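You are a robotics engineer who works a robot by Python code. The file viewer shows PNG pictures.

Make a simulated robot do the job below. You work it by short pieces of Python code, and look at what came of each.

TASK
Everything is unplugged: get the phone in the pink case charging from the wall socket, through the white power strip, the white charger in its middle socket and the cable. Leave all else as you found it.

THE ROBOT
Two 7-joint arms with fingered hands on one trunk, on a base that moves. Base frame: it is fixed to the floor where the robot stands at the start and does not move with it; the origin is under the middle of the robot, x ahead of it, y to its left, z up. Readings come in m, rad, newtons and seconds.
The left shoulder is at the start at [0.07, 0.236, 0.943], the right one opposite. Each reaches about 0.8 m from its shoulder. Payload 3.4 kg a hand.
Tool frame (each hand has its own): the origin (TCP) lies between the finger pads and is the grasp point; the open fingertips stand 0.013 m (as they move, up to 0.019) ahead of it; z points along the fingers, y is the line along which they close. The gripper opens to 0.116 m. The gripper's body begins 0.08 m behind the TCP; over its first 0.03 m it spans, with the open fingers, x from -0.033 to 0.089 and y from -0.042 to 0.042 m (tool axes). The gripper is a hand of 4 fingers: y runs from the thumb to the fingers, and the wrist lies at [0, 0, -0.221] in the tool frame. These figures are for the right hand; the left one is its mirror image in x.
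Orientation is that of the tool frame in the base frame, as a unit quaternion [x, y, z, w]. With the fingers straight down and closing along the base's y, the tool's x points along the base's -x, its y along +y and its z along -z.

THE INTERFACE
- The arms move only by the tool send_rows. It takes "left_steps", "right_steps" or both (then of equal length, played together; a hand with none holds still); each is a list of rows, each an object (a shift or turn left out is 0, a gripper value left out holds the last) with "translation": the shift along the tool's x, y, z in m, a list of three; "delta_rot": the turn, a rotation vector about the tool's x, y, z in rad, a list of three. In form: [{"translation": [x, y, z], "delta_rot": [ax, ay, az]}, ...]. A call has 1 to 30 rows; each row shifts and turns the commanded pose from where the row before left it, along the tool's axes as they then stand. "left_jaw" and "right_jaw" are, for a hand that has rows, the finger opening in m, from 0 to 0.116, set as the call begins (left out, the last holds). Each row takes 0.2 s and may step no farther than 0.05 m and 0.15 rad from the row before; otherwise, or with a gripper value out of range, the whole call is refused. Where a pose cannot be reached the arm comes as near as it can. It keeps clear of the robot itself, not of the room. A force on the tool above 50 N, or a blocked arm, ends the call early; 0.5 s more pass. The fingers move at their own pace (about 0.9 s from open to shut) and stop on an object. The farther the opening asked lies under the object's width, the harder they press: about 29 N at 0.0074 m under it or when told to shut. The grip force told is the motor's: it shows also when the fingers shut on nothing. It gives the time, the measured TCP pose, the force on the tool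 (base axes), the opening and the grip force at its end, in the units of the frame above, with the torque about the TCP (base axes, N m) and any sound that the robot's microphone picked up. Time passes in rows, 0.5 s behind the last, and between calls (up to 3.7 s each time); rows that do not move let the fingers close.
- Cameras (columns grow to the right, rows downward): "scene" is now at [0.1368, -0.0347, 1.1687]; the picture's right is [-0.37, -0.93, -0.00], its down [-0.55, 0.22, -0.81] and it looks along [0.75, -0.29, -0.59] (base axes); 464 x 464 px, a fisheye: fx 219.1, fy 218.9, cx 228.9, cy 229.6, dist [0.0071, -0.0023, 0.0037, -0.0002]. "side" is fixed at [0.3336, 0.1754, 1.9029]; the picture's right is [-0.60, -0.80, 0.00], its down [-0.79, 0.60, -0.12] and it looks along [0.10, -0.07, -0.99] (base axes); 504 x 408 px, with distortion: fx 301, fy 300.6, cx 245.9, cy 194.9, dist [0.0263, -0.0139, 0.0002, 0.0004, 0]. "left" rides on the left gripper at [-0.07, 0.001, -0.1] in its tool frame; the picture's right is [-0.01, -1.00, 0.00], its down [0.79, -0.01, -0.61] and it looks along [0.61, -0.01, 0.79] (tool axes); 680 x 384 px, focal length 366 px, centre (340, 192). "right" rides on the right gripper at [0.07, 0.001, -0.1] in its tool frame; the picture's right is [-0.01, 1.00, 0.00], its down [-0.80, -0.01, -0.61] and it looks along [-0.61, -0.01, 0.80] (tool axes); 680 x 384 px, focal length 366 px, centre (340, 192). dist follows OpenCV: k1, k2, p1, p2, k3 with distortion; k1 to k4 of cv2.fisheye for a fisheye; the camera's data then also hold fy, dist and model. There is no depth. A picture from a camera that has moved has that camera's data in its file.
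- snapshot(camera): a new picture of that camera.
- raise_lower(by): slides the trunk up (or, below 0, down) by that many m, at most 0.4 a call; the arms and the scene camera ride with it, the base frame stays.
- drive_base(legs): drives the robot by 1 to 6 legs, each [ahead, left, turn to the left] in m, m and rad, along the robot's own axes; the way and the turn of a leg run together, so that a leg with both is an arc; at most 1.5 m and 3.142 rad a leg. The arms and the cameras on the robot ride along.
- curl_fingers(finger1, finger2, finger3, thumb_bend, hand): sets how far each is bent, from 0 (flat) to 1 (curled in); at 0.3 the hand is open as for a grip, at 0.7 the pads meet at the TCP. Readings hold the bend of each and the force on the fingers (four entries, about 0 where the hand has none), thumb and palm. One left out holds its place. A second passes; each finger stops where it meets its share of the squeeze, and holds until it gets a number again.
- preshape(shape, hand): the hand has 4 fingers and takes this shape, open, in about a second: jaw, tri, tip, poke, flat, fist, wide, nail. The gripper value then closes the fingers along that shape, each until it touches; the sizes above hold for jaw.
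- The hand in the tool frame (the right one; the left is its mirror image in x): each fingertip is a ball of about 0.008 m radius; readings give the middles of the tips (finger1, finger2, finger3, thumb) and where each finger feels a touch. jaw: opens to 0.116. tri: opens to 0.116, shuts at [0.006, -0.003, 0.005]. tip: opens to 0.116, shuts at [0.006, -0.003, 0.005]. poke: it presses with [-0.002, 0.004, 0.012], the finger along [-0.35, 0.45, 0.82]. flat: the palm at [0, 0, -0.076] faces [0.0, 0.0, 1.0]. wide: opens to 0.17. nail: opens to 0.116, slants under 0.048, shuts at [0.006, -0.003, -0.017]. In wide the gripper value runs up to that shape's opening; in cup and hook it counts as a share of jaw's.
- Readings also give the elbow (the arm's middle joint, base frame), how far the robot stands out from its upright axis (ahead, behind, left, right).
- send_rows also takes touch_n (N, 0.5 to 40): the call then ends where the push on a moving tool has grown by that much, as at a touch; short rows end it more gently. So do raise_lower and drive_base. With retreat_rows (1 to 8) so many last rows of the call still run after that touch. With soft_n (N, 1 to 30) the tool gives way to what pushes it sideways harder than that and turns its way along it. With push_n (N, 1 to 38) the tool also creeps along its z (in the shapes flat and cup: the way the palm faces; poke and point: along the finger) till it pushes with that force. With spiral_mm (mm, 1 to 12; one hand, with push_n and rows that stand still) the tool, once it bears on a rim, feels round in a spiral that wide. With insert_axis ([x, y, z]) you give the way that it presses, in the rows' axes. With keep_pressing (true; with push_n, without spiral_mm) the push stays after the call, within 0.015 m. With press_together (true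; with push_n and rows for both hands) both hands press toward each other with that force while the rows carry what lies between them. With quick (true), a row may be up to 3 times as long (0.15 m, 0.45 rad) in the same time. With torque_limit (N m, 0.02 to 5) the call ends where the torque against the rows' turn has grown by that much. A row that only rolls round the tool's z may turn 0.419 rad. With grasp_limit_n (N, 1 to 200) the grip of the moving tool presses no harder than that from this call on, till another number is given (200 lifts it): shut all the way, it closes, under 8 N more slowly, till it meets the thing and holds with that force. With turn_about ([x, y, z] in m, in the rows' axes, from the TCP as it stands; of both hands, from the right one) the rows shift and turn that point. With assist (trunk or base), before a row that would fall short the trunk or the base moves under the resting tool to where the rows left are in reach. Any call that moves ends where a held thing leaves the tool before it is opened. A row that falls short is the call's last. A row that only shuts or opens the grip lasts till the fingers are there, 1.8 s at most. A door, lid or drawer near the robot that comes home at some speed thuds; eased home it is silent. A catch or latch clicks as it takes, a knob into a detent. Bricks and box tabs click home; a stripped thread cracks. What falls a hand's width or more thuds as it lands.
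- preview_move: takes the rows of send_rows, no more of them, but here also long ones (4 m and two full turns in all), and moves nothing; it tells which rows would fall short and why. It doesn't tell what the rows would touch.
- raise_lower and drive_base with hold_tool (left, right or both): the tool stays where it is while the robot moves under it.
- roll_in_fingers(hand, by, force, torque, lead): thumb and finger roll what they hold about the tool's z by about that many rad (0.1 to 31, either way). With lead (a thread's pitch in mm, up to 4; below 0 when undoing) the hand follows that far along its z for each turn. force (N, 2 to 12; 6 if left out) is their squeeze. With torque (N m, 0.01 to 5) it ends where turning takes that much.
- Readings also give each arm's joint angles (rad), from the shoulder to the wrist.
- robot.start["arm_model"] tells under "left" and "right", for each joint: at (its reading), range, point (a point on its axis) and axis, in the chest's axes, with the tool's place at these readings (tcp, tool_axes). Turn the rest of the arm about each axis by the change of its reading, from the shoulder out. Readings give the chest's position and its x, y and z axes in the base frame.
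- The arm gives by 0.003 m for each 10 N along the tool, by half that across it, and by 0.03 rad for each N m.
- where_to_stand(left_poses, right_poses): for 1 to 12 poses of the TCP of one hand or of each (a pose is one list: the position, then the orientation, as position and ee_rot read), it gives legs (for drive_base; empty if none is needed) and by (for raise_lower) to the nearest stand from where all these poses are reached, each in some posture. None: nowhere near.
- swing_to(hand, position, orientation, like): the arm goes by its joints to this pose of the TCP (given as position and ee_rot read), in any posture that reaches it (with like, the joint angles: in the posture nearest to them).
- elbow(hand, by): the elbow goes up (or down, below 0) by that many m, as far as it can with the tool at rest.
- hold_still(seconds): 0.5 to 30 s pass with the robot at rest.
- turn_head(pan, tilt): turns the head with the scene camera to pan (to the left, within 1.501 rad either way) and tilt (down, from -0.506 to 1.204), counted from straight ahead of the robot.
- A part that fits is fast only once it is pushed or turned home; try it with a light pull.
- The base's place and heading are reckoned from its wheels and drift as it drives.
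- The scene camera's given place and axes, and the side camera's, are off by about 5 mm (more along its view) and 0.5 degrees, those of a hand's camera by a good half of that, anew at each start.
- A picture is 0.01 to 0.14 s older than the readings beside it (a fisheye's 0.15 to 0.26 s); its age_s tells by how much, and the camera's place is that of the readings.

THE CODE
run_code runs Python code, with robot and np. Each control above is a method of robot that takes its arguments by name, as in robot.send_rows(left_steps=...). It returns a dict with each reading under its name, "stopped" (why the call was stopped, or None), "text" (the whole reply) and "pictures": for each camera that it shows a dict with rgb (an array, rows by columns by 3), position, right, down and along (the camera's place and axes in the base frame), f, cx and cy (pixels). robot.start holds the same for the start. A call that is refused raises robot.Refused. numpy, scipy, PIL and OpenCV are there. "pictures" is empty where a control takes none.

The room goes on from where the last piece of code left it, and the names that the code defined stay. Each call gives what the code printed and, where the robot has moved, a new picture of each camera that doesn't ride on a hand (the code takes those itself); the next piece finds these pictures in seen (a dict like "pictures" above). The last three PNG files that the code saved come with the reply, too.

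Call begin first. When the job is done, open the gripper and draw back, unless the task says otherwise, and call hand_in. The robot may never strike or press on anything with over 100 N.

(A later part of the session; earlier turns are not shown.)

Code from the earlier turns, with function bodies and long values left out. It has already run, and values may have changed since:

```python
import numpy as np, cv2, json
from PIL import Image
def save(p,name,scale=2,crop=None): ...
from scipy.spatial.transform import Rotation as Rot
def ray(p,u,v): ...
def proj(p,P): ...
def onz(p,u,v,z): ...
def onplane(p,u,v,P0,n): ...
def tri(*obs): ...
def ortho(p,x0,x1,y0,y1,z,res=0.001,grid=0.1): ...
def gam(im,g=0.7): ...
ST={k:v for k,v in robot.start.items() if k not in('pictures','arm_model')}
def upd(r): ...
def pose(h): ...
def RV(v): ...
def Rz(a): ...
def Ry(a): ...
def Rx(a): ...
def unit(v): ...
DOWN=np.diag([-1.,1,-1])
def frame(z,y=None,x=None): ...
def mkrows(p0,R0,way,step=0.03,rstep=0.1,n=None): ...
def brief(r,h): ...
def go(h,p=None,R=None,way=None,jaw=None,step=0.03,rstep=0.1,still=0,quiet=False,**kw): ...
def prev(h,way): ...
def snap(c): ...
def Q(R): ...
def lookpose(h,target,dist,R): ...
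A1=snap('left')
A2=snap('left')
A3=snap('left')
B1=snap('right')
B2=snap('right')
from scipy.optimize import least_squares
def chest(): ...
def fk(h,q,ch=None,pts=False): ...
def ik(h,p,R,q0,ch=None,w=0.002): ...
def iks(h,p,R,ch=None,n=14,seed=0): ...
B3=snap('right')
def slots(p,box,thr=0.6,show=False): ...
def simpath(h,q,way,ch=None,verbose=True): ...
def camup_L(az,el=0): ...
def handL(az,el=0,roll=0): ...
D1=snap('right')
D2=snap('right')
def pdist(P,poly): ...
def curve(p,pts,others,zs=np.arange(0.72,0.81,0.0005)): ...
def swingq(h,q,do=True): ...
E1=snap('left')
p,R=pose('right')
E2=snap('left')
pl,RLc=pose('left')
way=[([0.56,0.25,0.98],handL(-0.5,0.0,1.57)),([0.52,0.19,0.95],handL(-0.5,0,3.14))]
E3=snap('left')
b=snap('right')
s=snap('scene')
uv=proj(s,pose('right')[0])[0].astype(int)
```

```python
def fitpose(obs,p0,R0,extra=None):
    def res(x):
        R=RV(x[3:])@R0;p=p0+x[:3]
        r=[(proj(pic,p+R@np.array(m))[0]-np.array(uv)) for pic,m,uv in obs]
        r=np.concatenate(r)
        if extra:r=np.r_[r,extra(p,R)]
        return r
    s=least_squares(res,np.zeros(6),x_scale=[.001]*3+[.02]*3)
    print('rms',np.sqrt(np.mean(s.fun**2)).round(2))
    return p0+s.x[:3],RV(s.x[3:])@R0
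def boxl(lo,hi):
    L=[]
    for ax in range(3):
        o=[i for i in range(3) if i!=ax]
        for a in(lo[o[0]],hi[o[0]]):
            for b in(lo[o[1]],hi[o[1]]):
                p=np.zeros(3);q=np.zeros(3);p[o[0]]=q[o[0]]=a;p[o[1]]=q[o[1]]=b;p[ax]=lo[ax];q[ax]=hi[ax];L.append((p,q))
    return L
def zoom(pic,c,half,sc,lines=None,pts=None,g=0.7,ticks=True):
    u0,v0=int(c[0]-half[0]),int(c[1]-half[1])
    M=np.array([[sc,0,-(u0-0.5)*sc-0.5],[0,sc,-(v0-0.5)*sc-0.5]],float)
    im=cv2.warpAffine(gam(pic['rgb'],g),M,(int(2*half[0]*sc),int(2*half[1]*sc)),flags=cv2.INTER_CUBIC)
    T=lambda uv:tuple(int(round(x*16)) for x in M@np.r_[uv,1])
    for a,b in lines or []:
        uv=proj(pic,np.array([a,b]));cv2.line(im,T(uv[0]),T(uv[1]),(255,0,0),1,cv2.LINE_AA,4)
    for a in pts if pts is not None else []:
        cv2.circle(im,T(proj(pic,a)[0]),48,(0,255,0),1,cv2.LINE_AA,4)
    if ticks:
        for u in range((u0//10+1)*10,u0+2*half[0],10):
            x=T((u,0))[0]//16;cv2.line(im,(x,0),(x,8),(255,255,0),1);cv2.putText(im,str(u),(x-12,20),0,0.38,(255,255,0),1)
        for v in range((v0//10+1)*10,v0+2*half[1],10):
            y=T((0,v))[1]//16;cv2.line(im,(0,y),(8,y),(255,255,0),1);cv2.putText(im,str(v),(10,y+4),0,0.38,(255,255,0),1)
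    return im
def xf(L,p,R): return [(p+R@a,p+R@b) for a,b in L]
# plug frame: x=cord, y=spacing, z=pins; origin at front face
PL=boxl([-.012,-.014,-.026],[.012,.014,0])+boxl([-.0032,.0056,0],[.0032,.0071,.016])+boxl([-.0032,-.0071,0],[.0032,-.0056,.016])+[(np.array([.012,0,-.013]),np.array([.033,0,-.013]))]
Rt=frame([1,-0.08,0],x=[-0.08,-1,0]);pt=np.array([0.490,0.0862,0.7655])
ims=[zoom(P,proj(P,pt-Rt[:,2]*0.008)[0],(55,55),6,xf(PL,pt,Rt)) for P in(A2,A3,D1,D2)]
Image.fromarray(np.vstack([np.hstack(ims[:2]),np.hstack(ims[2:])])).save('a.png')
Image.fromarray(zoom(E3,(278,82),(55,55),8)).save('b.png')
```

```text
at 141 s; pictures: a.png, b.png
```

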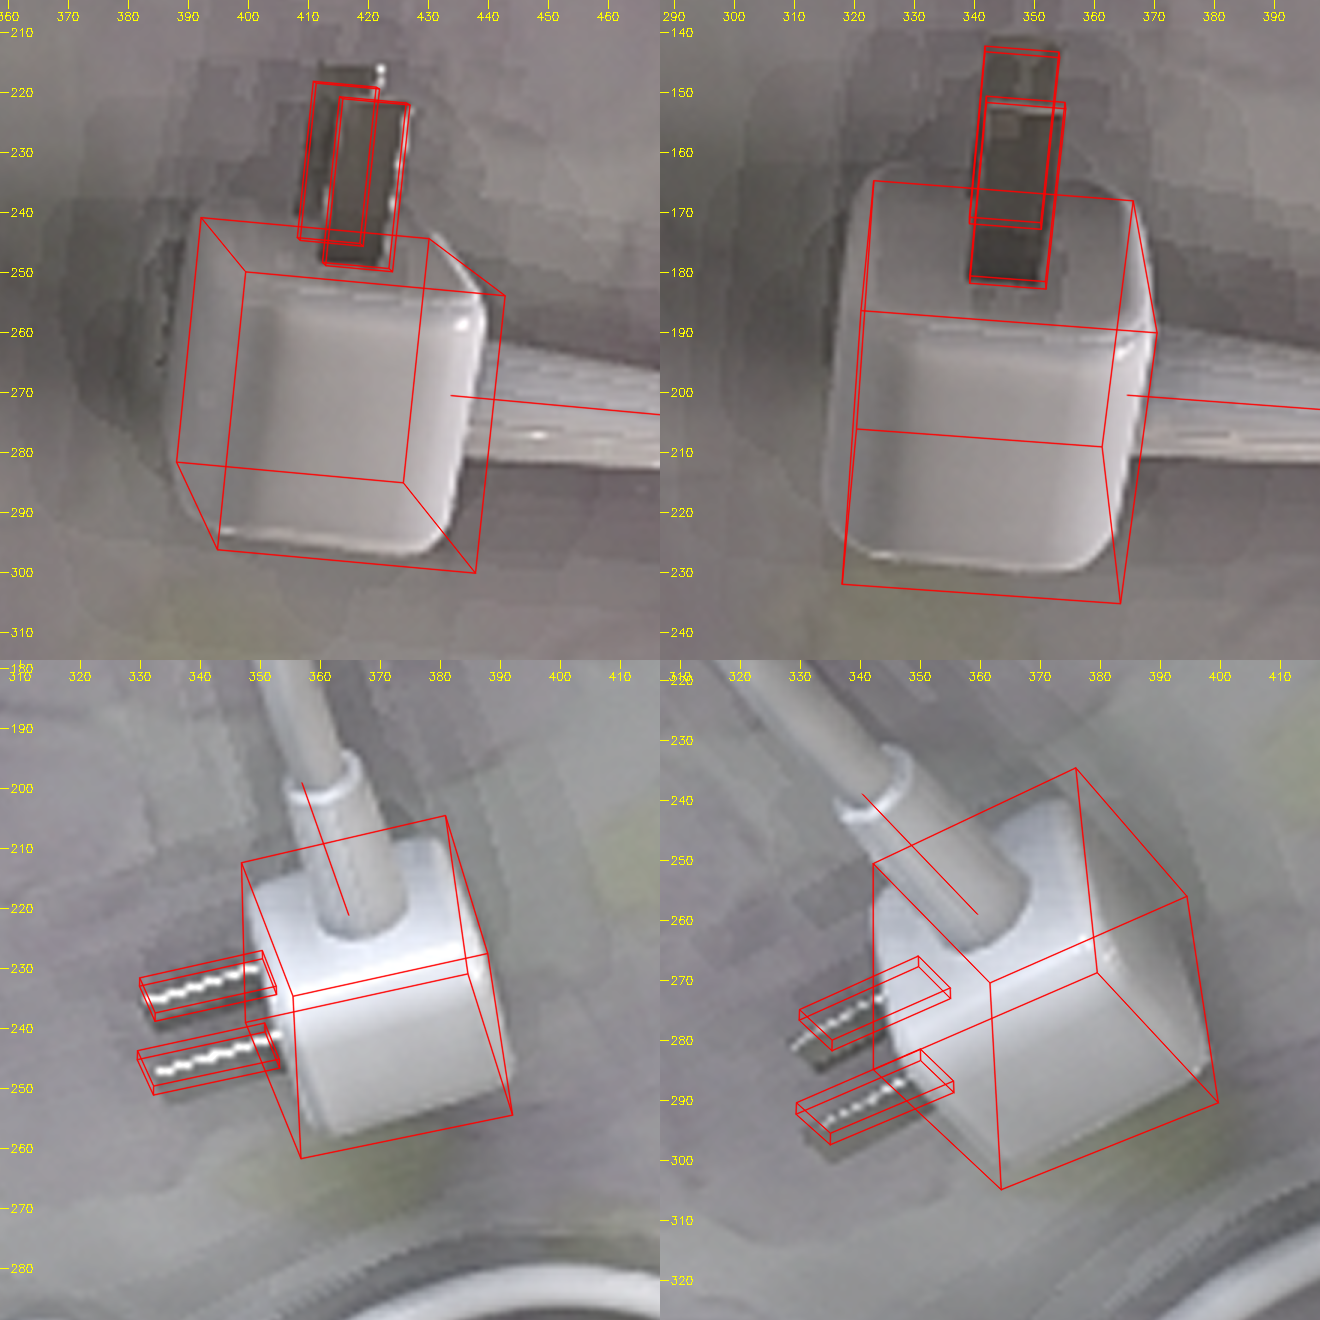

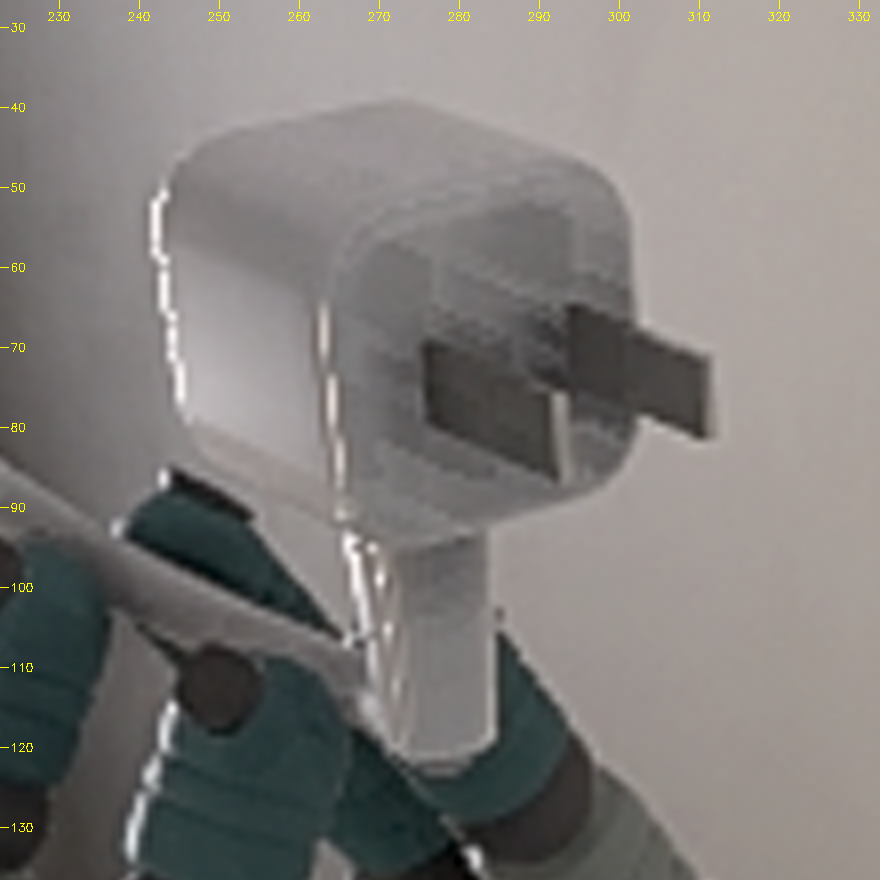

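```python
PL=boxl([-.0125,-.014,-.0245],[.0125,.014,0])+boxl([-.0032,.0056,0],[.0032,.0071,.016])+boxl([-.0032,-.0071,0],[.0032,-.0056,.016])+[(np.array([.012,0,-.0135]),np.array([.0325,0,-.0135]))]
obs=[(E3,(-.0032,-.0071,0),(275.5,69.5)),(E3,(.0032,-.0071,0),(276,80)),(E3,(-.0032,-.0071,.016),(291.5,76)),(E3,(.0032,-.0071,.016),(292.3,86.7)),
(E3,(-.0032,.0056,0),(293.5,64.5)),(E3,(.0032,.0056,0),(294,75)),(E3,(-.0032,.0056,.016),(310.5,71)),(E3,(.0032,.0056,.016),(311,81.3)),(E3,(.0325,0,-.0135),(277.5,119.5))]
pp,Rpl=fitpose(obs,np.array([0.545,0.06,0.935]),frame([0,1,0],x=[0,0,1]))
print(pp,Rpl,'body centre',pp-0.0125*Rpl[:,2])
ims=[zoom(P,proj(P,pp-Rpl[:,2]*0.008)[0],(55,55),6,xf(PL,pp,Rpl)) for P in(E3,b)]
Image.fromarray(np.hstack(ims)).save('a.png')
```

```text
rms 0.51
[0.5404 0.0573 0.9253] [[-0.0241  0.9976  0.0656]
 [ 0.056  -0.0642  0.9964]
 [ 0.9981  0.0277 -0.0543]] body centre [0.5396 0.0449 0.926 ]
at 141 s; pictures: a.png
```

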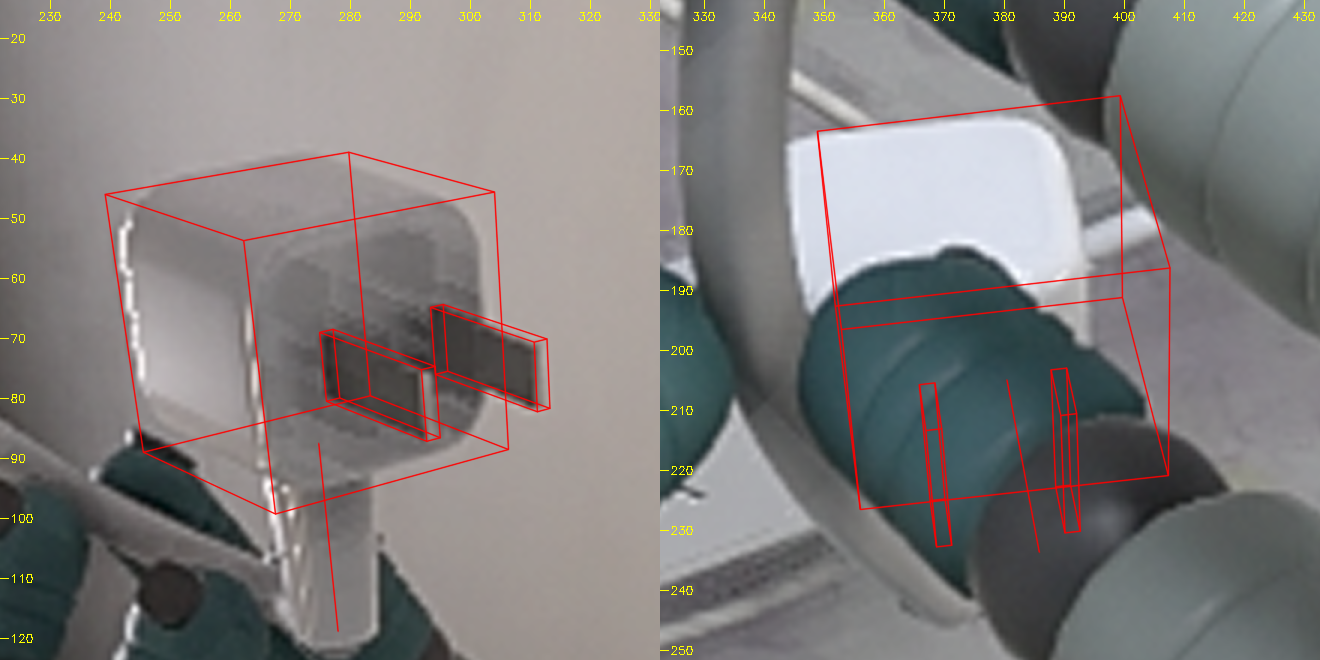

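```python
PC=np.array([0.543,0.039,0.9275])
Rk=handL(-1.15,0,np.pi);tip=np.array([0.019,0.066,0.005])
def tp(az,r=0.029): return PC+r*np.array([np.cos(az),np.sin(az),0])-Rk@tip
print(tp(2.35,0.05),tp(0))
prev('left',[(tp(2.35,0.05),Rk),(tp(0),Rk)])
go('left',tp(2.35,0.05),Rk,step=0.02);print(ST['left_joint angles'],ST['left_elbow'])
a0=snap('left')
go('left',way=[(tp(2.35),Rk)]+[(tp(a),Rk) for a in np.arange(2.25,1.0,-0.1)],step=0.005,still=3)
robot.hold_still(seconds=2)
a1=snap('left');save(np.vstack([a0['rgb'],a1['rgb']]),'a.png',1.5)
s=snap('scene');uv=proj(s,PC)[0].astype(int);save(gam(s['rgb']),'c.png',7,crop=(uv[0]-70,uv[1]-50,uv[0]+50,uv[1]+60))
```

```text
[0.5661 0.1061 0.9085] [0.6302 0.0705 0.9085]
3 every row is in reach
left fingertips at the last pose, as now bent (base frame): [[0.572, 0.038, 0.891], [0.572, 0.039, 0.929], [0.693, 0.092, 0.929], [0.693, 0.092, 0.891]]
[left] t=143.6 p=[0.568  0.1071 0.9101] z=[ 0.403 -0.915  0.   ] y=[-0.915 -0.403  0.   ] F=[0.5, -0.5, -0.5] T=[-0.01, 0.02, -0.03] gap=0.1156 gf=0.1 stop=None
    ["left joints allow a turn about the tool's z of: [5.411, -0.873]"]
[1.168, 0.988, -1.595, 1.566, -2.833, -0.632, 2.501] [0.2322, 0.4475, 1.0243]
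[left] t=148.0 p=[0.6146 0.0937 0.9078] z=[ 0.412 -0.911  0.004] y=[-0.911 -0.412 -0.001] F=[-0.1, 0.3, -0.4] T=[-0.01, 0.0, -0.01] gap=0.1156 gf=0.1 stop=None
    ["left joints allow a turn about the tool's z of: [5.585, -0.698]"]
at 150 s; pictures: scene, side, a.png, c.png
```

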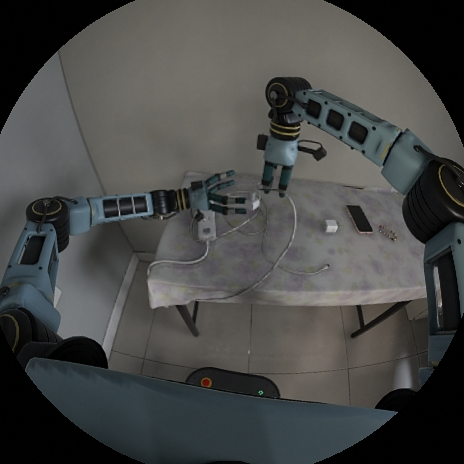

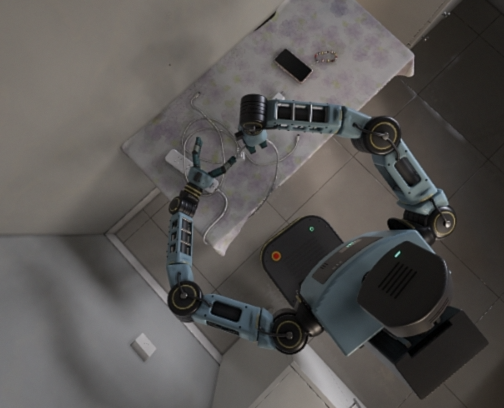

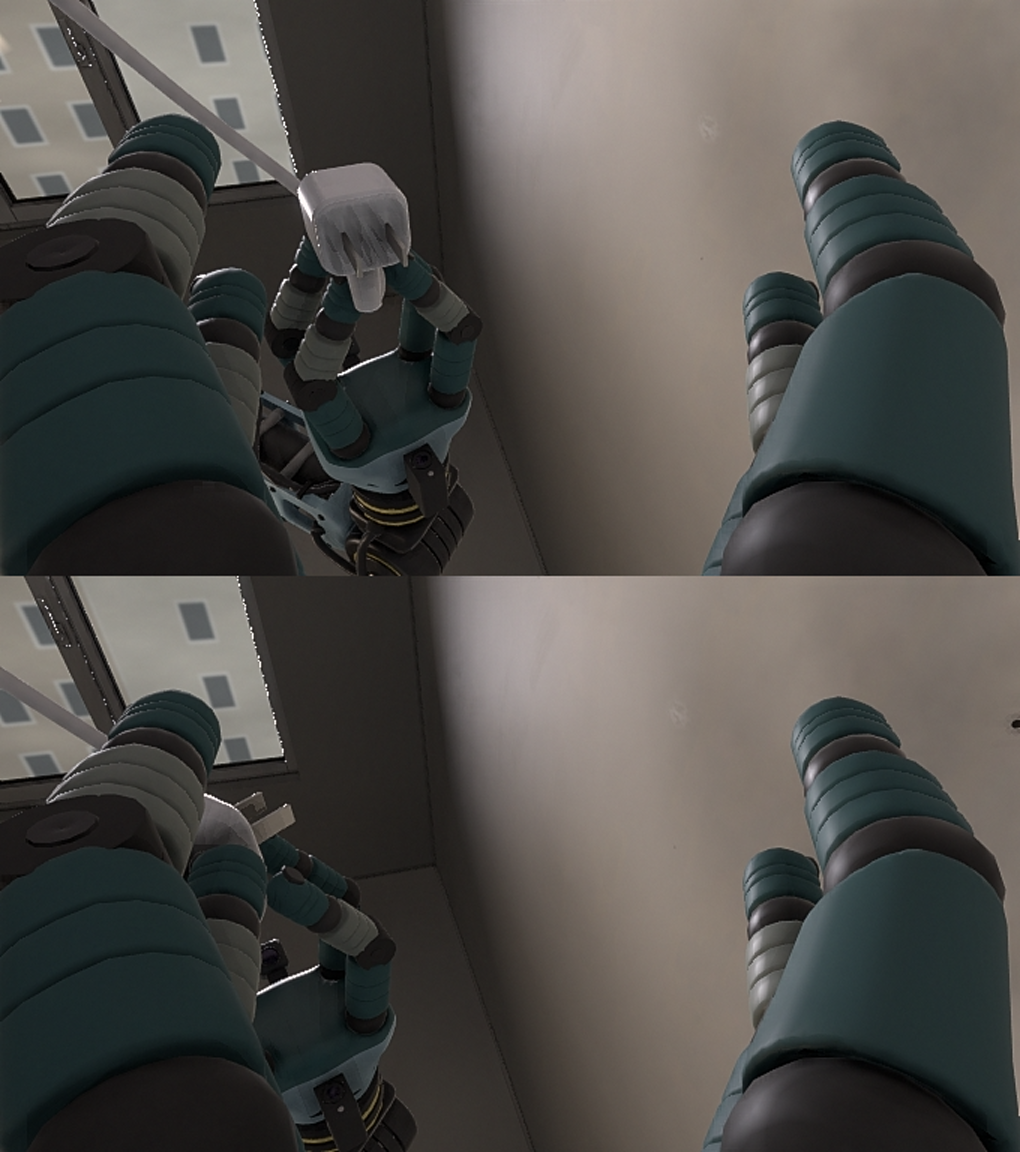

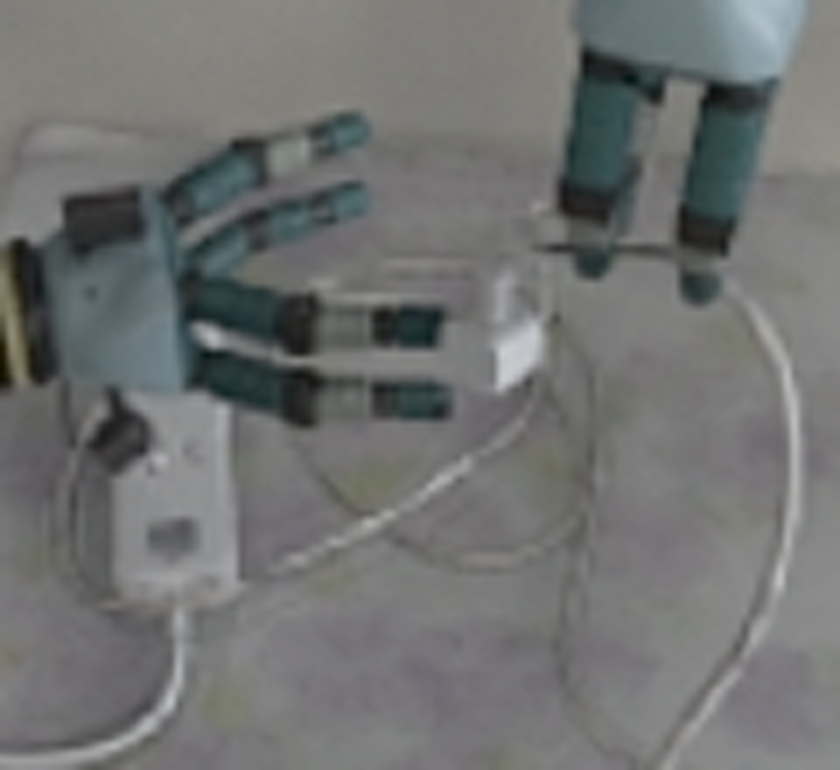

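```python
p,R=pose('left')
go('left',way=[(p-0.04*R[:,2],R),(PC+[0,0,-0.019]-0.07*handL(-0.9,0,np.pi)[:,2],handL(-0.9,0,np.pi))],step=0.015);print(ST['left_joint angles'],ST['left_elbow'])
robot.hold_still(seconds=2)
E4=snap('left');Image.fromarray(zoom(E4,proj(E4,PC)[0],(70,60),7)).save('a.png')
b=snap('right');Image.fromarray(zoom(b,proj(b,PC)[0],(70,60),6)).save('b.png')
```

```text
[left] t=152.8 p=[0.4987 0.0939 0.908 ] z=[ 0.622 -0.783 -0.009] y=[-0.783 -0.622 -0.   ] F=[-0.7, 0.4, -0.7] T=[-0.03, 0.01, -0.01] gap=0.1156 gf=0.1 stop=None
    ["left joints allow a turn about the tool's z of: [5.236, -1.571]"]
[1.054, 1.206, -1.611, 2.086, -1.829, -0.351, 1.4] [0.1774, 0.4817, 1.0282]
at 155 s; pictures: scene, side, a.png, b.png
```

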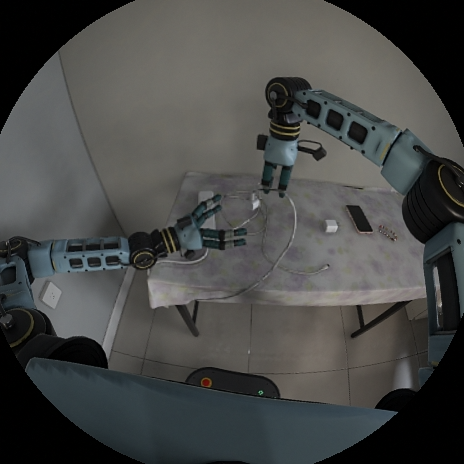

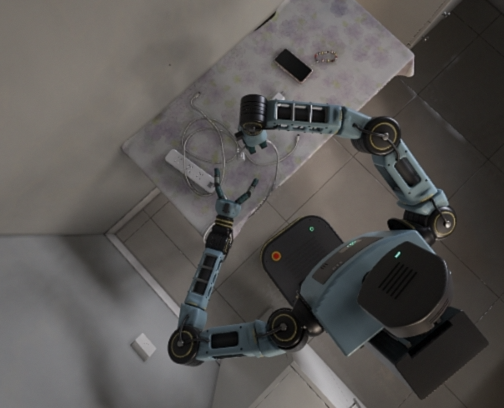

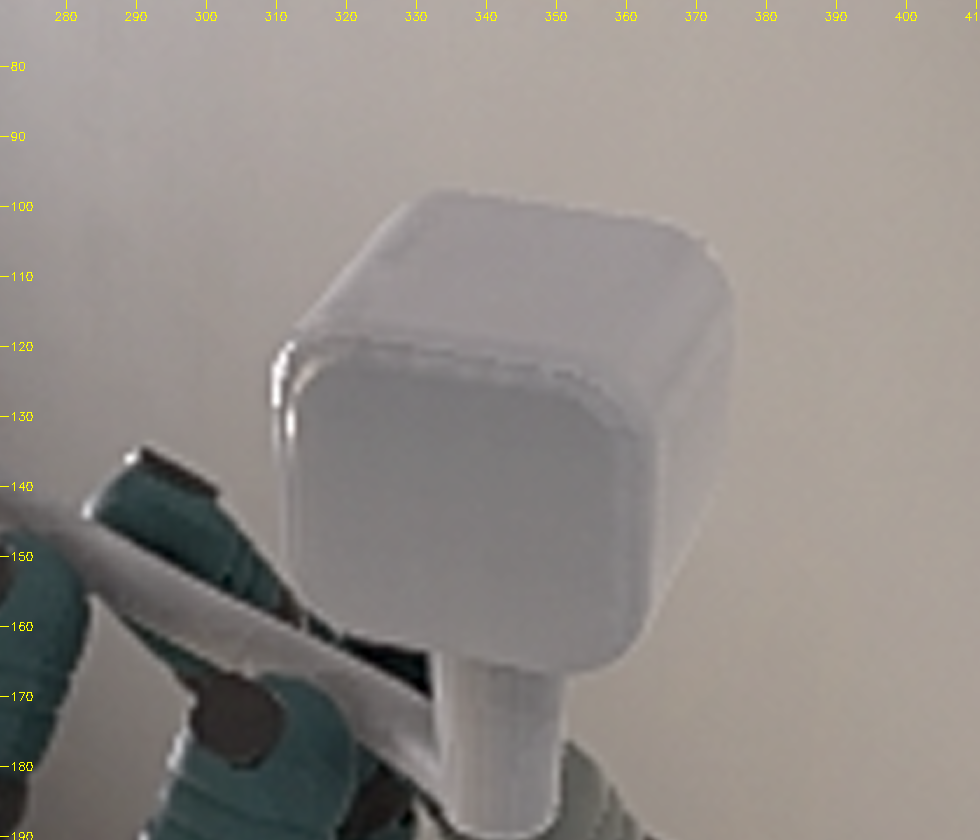

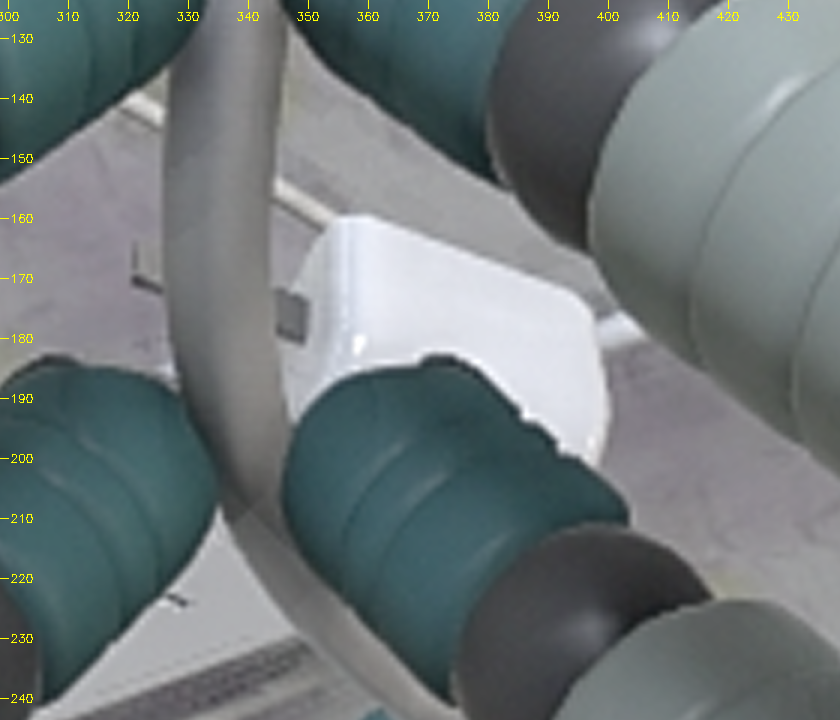

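```python
obs=[(E4,(0,0,-.0245),(337.3,143)),(E4,(-.0125,0,-.0245),(336.5,121)),(E4,(-.0125,0,0),(349.5,100)),(E4,(0,.014,-.0245),(310.8,139.5)),(E4,(0,-.014,-.0245),(364.3,146.5)),(b,(0,.0071,.016),(321,167.5)),(b,(0,.0071,0),(349.5,176.3))]
pp,Rpl=fitpose(obs,PC+[0.01,-0.006,0],frame([.85,-.52,0],x=[0,0,1]),extra=lambda p,R:[30*R[2,1]])
print(pp,Rpl,'body centre',pp-0.0125*Rpl[:,2],'az',np.arctan2(Rpl[1,2],Rpl[0,2]))
ims=[zoom(P,proj(P,pp-Rpl[:,2]*0.008)[0],(55,55),6,xf(PL,pp,Rpl)) for P in(E4,b)]
Image.fromarray(np.hstack(ims)).save('a.png')
```

```text
rms 1.7
[0.5552 0.0347 0.9291] [[ 0.0019 -0.4963  0.8681]
 [ 0.1016 -0.8635 -0.4939]
 [ 0.9948  0.0891  0.0487]] body centre [0.5444 0.0408 0.9285] az -0.5172915420354103
at 155 s; pictures: a.png
```

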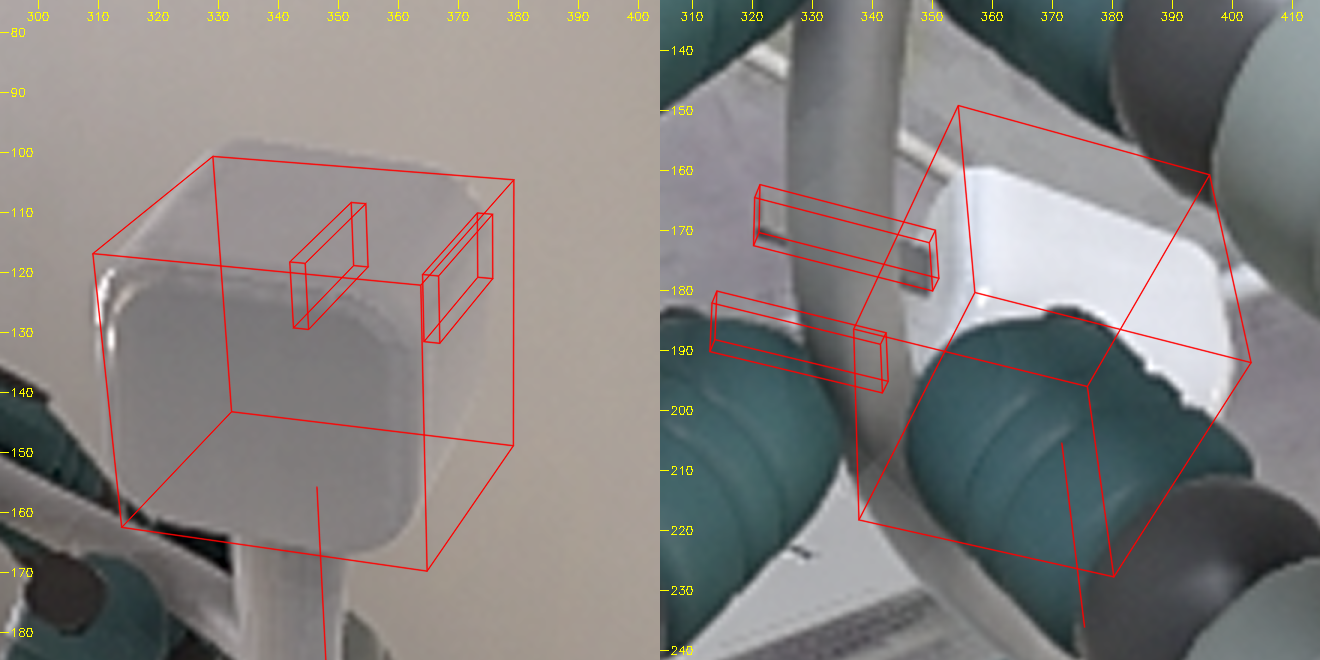

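```python
Rg=handL(-0.52,0,np.pi);PC=pp-0.013*Rpl[:,2]
pg=PC-Rg@np.array([0.019,0,0.005])
prev('left',[(pg-0.06*Rg[:,2],Rg),(pg,Rg)])
go('left',way=[(pg-0.06*Rg[:,2],Rg),(pg-0.03*Rg[:,2],Rg)],jaw=0.06,step=0.012,still=3);print(ST['left_joint angles'],ST['left_elbow'])
E5=snap('left');b=snap('right')
ims=[zoom(P,proj(P,pp-Rpl[:,2]*0.008)[0],(80,70),4,xf(PL,pp,Rpl)) for P in(E5,b)]
Image.fromarray(np.hstack(ims)).save('a.png');save(E5,'b.png',1.5)
```

```text
3 every row is in reach
left fingertips at the last pose, as now bent (base frame): [[0.511, -0.016, 0.892], [0.51, -0.016, 0.93], [0.577, 0.098, 0.93], [0.577, 0.098, 0.892]]
[left] t=156.8 p=[0.5136 0.0583 0.9121] z=[ 0.867 -0.499  0.003] y=[-0.499 -0.867  0.001] F=[0.5, 0.1, -0.6] T=[-0.04, -0.03, -0.01] gap=0.0596 gf=0.1 stop=None
    ["left joints allow a turn about the tool's z of: [3.84, -5.411]"]
[0.918, 0.963, -1.536, 2.197, -0.798, -0.78, 0.264] [0.2123, 0.4416, 0.9814]
at 157 s; pictures: scene, side, a.png, b.png
```

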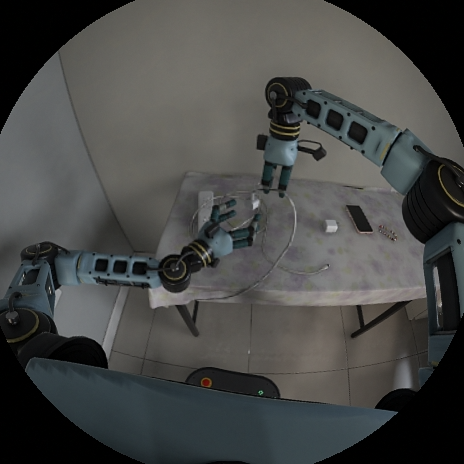

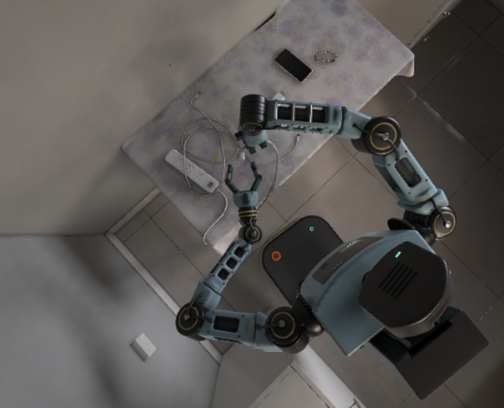

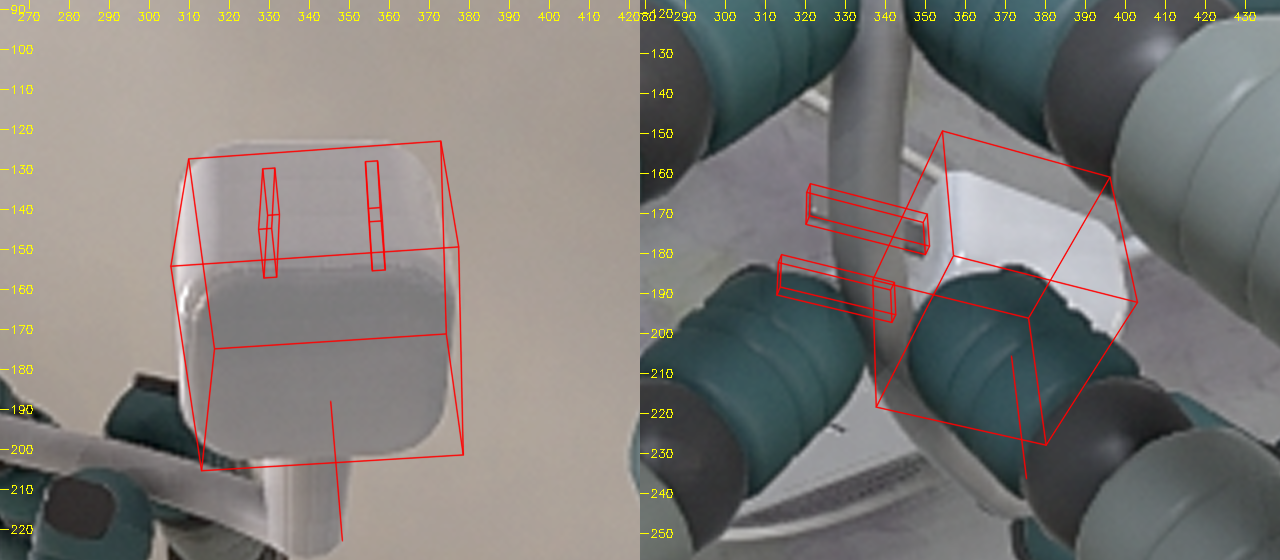

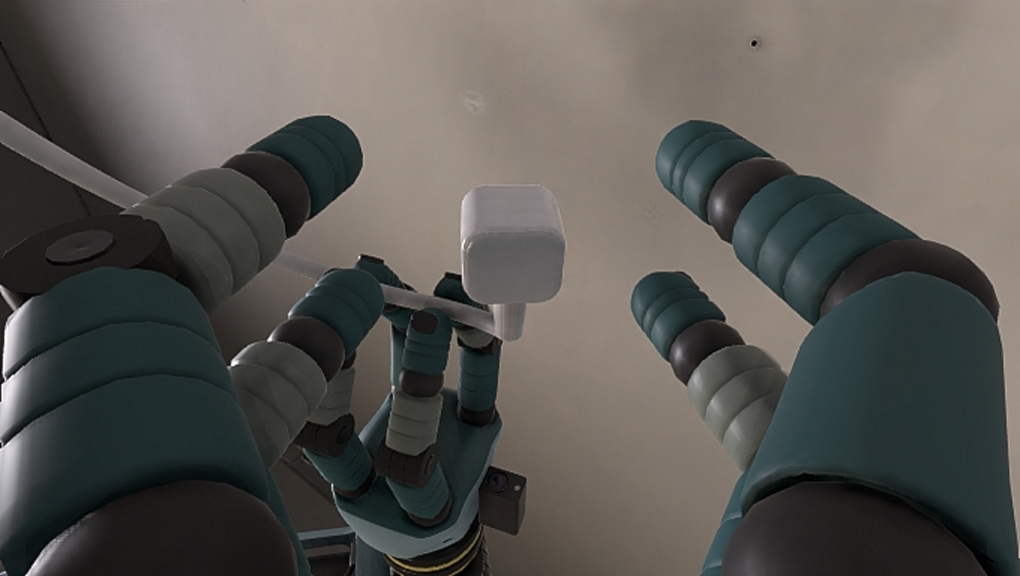

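```python
def balls(h,pic):
    p,R=pose(h);L=[]
    for t in ST[h+'_fingertips']:
        c=p+R@np.array(t);v=unit(c-pic['position']);a=unit(np.cross(v,pic['down']));bb=np.cross(v,a)
        P=[c+0.008*(a*np.cos(x)+bb*np.sin(x)) for x in np.linspace(0,2*np.pi,25)]
        L+=list(zip(P[:-1],P[1:]))
    return L
obs=[(E4,(0,0,-.0245),(337.3,143)),(E4,(-.012,0,-.0245),(336.5,121)),(E4,(-.012,0,0),(349.5,100)),(E4,(0,.014,-.0245),(310.8,139.5)),(E4,(0,-.014,-.0245),(364.3,146.5)),(b,(0,.0071,.016),(321,167.5)),(b,(0,.0071,0),(349.5,176.3)),
(E5,(0,0,-.0245),(342,178.5)),(E5,(-.012,0,-.0245),(341.5,154.5)),(E5,(-.012,0,0),(340,123)),(E5,(0,.014,-.0245),(307.5,179)),(E5,(0,-.014,-.0245),(376,178))]
pp,Rpl=fitpose(obs,pp,Rpl,extra=lambda p,R:[200*R[2,1]])
print(pp,Rpl,'body centre',pp-0.013*Rpl[:,2],'az',np.arctan2(Rpl[1,2],Rpl[0,2]))
Image.fromarray(zoom(E5,(340,160),(150,100),4,xf(PL,pp,Rpl)+balls('left',E5))).save('a.png')
p,R=pose('left');print(R.T@(pp-0.013*Rpl[:,2]-p))
```

```text
rms 1.87
[0.5551 0.0339 0.929 ] [[-0.03   -0.5027  0.864 ]
 [ 0.0275 -0.8644 -0.502 ]
 [ 0.9992  0.0087  0.0398]] body centre [0.5439 0.0404 0.9285] az -0.5263497441652852
[0.0163 0.0004 0.0352]
at 157 s; pictures: a.png
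```

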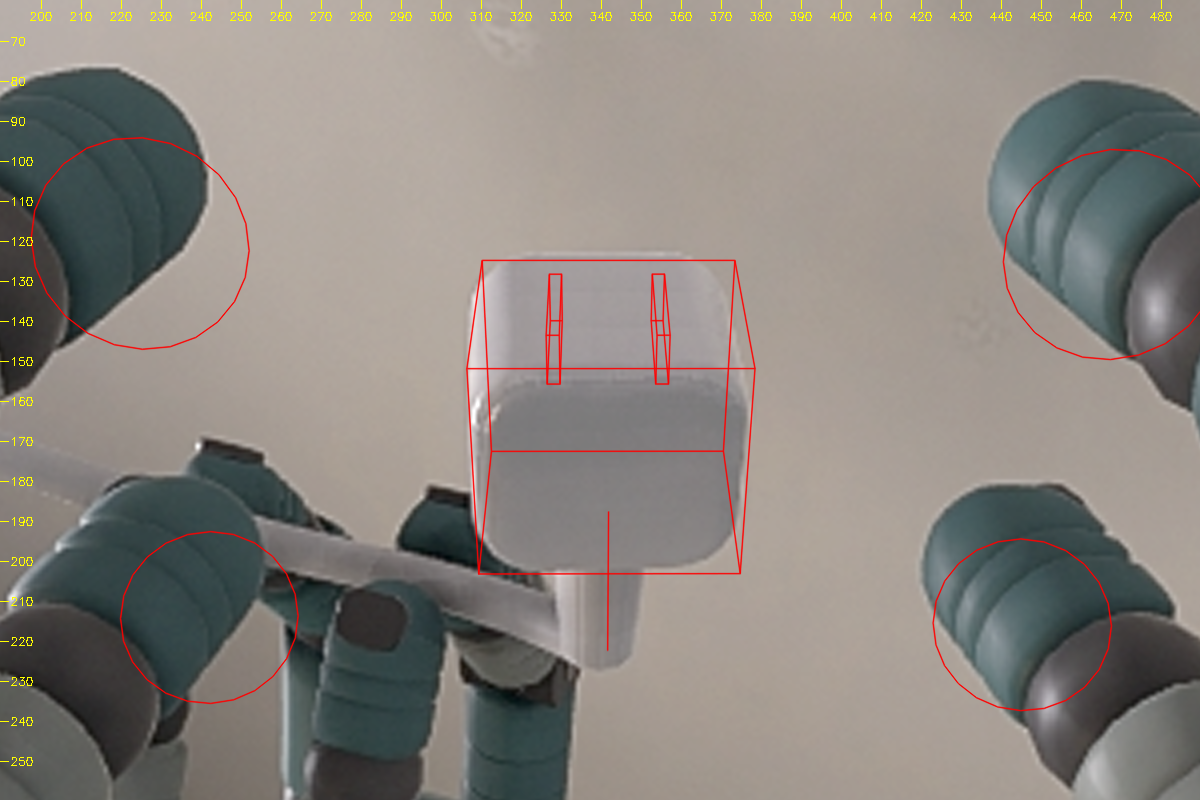

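```python
Image.fromarray(zoom(b,(340,160),(150,100),4,balls('right',b))).save('a.png')
def CR(p): return np.stack([p['right'],p['down'],p['along']],1)
def corr(p,x):
    q=dict(p);C=CR(p);U,_,Vt=np.linalg.svd(C);C=U@Vt
    q['position']=np.array(p['position'])+C@x[:3];C2=C@RV(x[3:6])
    q['right'],q['down'],q['along']=C2[:,0],C2[:,1],C2[:,2];return q
def tablematch(P1,P2,z=0.75,res=0.0005):
    c=[onz(P,340,192,z) for P in(P1,P2)];m=(c[0]+c[1])/2
    x0,x1,y0,y1=m[0]-.17,m[0]+.17,m[1]-.17,m[1]+.17
    I=[]
    for P in(P1,P2):
        g=cv2.cvtColor(ortho(P,x0,x1,y0,y1,z,res,0),cv2.COLOR_RGB2GRAY).astype(np.float32)
        g=np.log(g+5);I.append(cv2.GaussianBlur(g,(0,0),1.2)-cv2.GaussianBlur(g,(0,0),8))
    out=[];h=24;s=22
    for r in range(h+s,I[0].shape[0]-h-s,30):
        for cc in range(h+s,I[0].shape[1]-h-s,30):
            t=I[0][r-h:r+h+1,cc-h:cc+h+1]
            if t.std()<0.006 or np.abs(t).max()>0.16:continue
            R=cv2.matchTemplate(I[1][r-h-s:r+h+s+1,cc-h-s:cc+h+s+1],t,cv2.TM_CCOEFF_NORMED)
            _,mx,_,(j,i)=cv2.minMaxLoc(R)
            if mx<0.8 or min(i,j)<1 or max(i,j)>2*s-1:continue
            di=0.5*(R[i-1,j]-R[i+1,j])/(R[i-1,j]-2*R[i,j]+R[i+1,j]);dj=0.5*(R[i,j-1]-R[i,j+1])/(R[i,j-1]-2*R[i,j]+R[i,j+1])
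            X1=np.array([x1-r*res,y1-cc*res,z]);X2=X1-res*np.array([i+di-s,j+dj-s,0])
            u1,u2=proj(P1,X1)[0],proj(P2,X2)[0]
            if all(10<u[0]<670 and 10<u[1]<374 for u in(u1,u2)):out.append((u1,u2,X1-X2))
    return out
import itertools
for nm,L in dict(left=[A1,A2,A3],right=[B1,B2,B3,D1,D2]).items():
    for i,j in itertools.combinations(range(len(L)),2):
        m=tablematch(L[i],L[j]);print(nm,i,j,len(m),np.median([x[2] for x in m],0) if m else '')
```

```text
left 0 1 20 [-0.001  -0.0021  0.    ]
left 0 2 0 
left 1 2 53 [-0.0007  0.0008  0.    ]
right 0 1 35 [0.003  0.0013 0.    ]
right 0 2 104 [ 0.0013 -0.0029  0.    ]
right 0 3 0 
right 0 4 0 
right 1 2 0 
right 1 3 0 
right 1 4 3 [-0.0009 -0.0005  0.    ]
right 2 3 0 
right 2 4 0 
right 3 4 57 [-0.0009  0.0005  0.    ]
at 157 s; pictures: a.png
```

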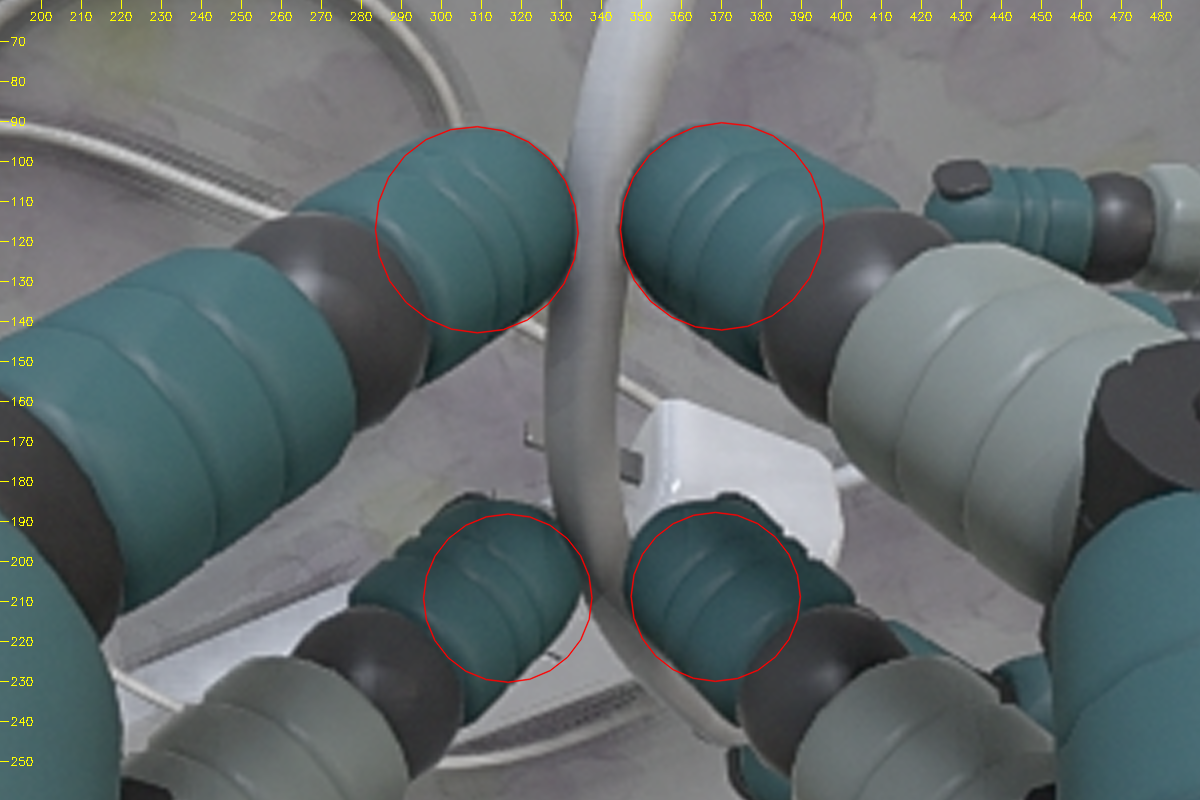

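```python
pL_,RL_=pose('left')
tips=[(-.019,.0378,.005),(-.019,-.0378,.005),(.019,.0378,.0045),(.019,-.0378,.0045)]
outl=[[(216,76.5),(241.7,104),(235,85.5),(236,122)],[(465,80),(437,108),(444.5,88.5),(443,126)],[(232,178.7),(255.5,199),(249,185),(250,214)],[(444,181),(420.5,202),(426.5,187.5),(426,217)]]
def res(x):
    P=corr(E5,x);r=[]
    for t,o in zip(tips,outl):
        c=pL_+RL_@np.array(t)
        for u,v in o:
            a,d=ray(P,u,v);r.append((np.linalg.norm(np.cross(c-a,d))-0.0082)/0.0003)
    return np.r_[r,x[:3]/0.004,x[3:]/0.005]
s_=least_squares(res,np.zeros(6),x_scale=0.001);print(s_.x,s_.fun.round(1))
CX={'left':s_.x,'right':np.zeros(6)}
def snap(c):
    p=robot.snapshot(camera=c)['pictures'][c]
    if c in CX:
        q=corr(p,CX[c]);q['raw']=p;q['tool']=pose(c);return q
    return p
E4c,E5c=corr(E4,CX['left']),corr(E5,CX['left'])
obs2=[({id(E4):E4c,id(E5):E5c}.get(id(P),P),m,uv) for P,m,uv in obs]
pp,Rpl=fitpose(obs2,pp,Rpl,extra=lambda p,R:[200*R[2,1]])
print(pp,Rpl,'body centre',pp-0.013*Rpl[:,2],'az',np.arctan2(Rpl[1,2],Rpl[0,2]))
Image.fromarray(zoom(E5c,(340,160),(150,100),4,xf(PL,pp,Rpl)+balls('left',E5c))).save('a.png')
Image.fromarray(zoom(b,(360,190),(60,60),5,xf(PL,pp,Rpl))).save('b.png')
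print(RL_.T@(pp-0.013*Rpl[:,2]-pL_))
```

```text
[ 0.0017  0.0039  0.0034 -0.006   0.0014 -0.0031] [-1.8  0.1  0.3  0.8 -2.1 -0.1 -0.1  1.   0.8 -1.5 -0.1 -3.2  0.9 -1.7  0.  -2.7  0.4  1.   0.8 -1.2  0.3 -0.6]
rms 0.81
[0.5559 0.0339 0.9335] [[ 0.0293 -0.552   0.8333]
 [-0.0172 -0.8339 -0.5517]
 [ 0.9994  0.0018 -0.0339]] body centre [0.5451 0.0411 0.9339] az -0.584793133639776
[ 0.0217 -0.0008  0.0359]
at 157 s; pictures: a.png, b.png
```

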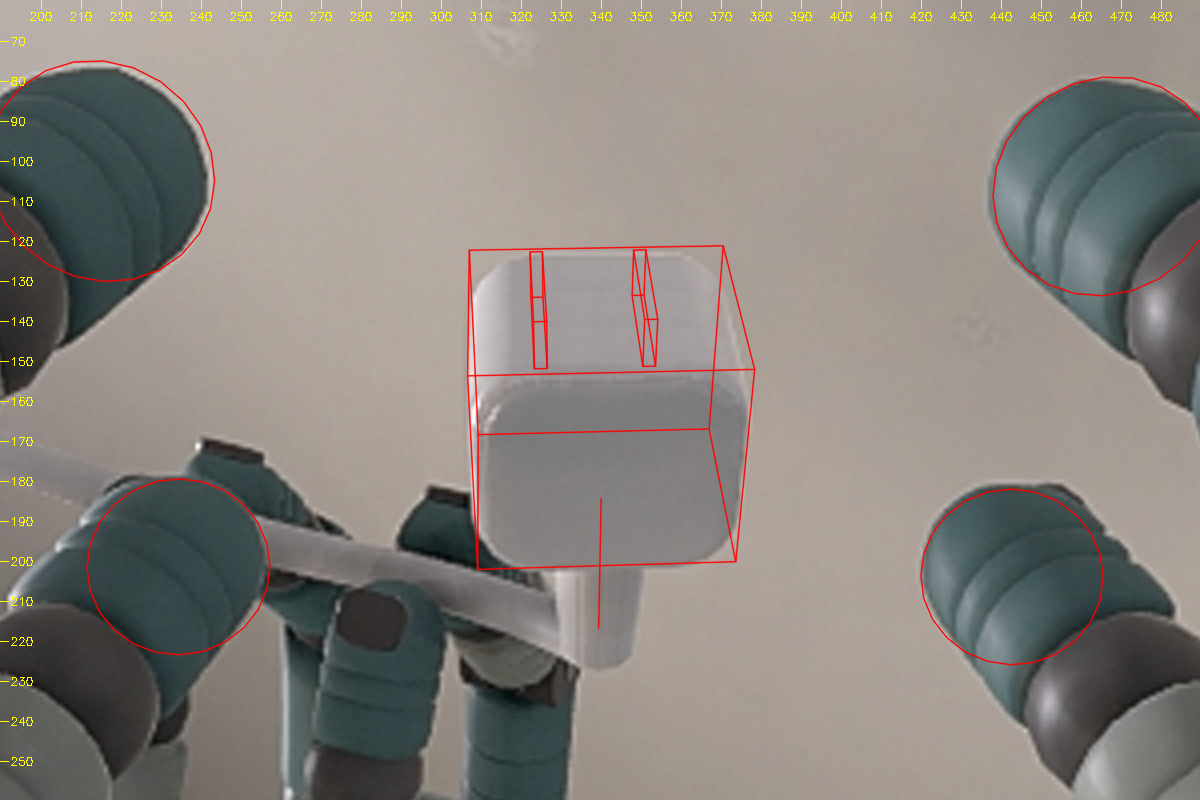

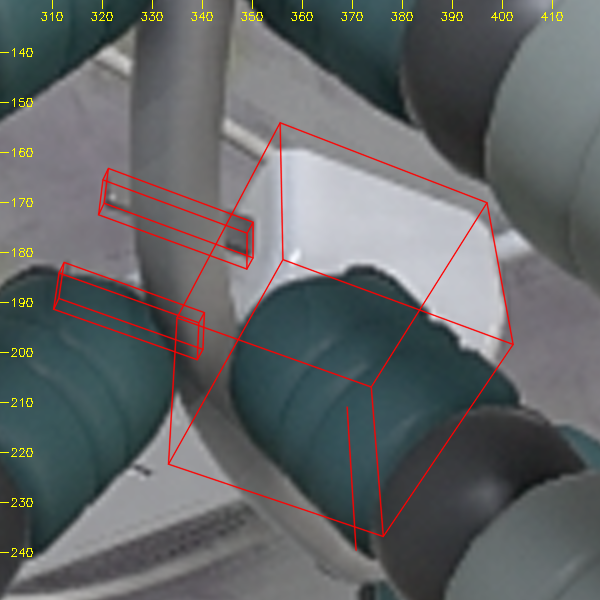

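```python
def fine(h,p,R,tol=0.0006,n=3,**kw):
    for i in range(n):
        p0,R0=pose(h)
        if np.linalg.norm(p0-p)<tol and np.linalg.norm(Rot.from_matrix(R0.T@R).as_rotvec())<0.008:break
        r=go(h,p,R,step=0.01,rstep=0.05,still=1,quiet=True,**kw)
        if r['stopped']:break
    p0,R0=pose(h);print('fine err',(p0-p)*1000,Rot.from_matrix(R.T@R0).as_rotvec())
Rg=handL(-0.57,0,np.pi);PC=pp-0.013*Rpl[:,2]
pg=PC-Rg@np.array([0.019,0,0.0045])
go('left',pg,Rg,jaw=0.04,step=0.008,still=2);fine('left',pg,Rg)
E6=snap('left');b=snap('right');print(ST['left_fingertips'])
ims=[zoom(P,proj(P,pp-Rpl[:,2]*0.008)[0],(90,70),4,xf(PL,pp,Rpl)+balls('left',P)) for P in(E6,b)]
Image.fromarray(np.hstack(ims)).save('a.png')
```

```text
[left] t=158.3 p=[0.5403 0.044  0.9151] z=[ 0.843 -0.538  0.006] y=[-0.538 -0.843  0.004] F=[-0.9, 0.0, -0.3] T=[0.01, 0.0, -0.01] gap=0.0397 gf=0.1 stop=None
    ["left joints allow a turn about the tool's z of: [3.84, -5.411]"]
fine err [-0.5709  0.1513 -0.9048] [ 0.0012 -0.0004  0.0014]
[[-0.0188, 0.0285, 0.0041], [0.019, 0.028, 0.0049], [0.0192, -0.0292, 0.0051], [-0.0188, -0.0283, 0.0049]]
at 160 s; pictures: scene, side, a.png
```

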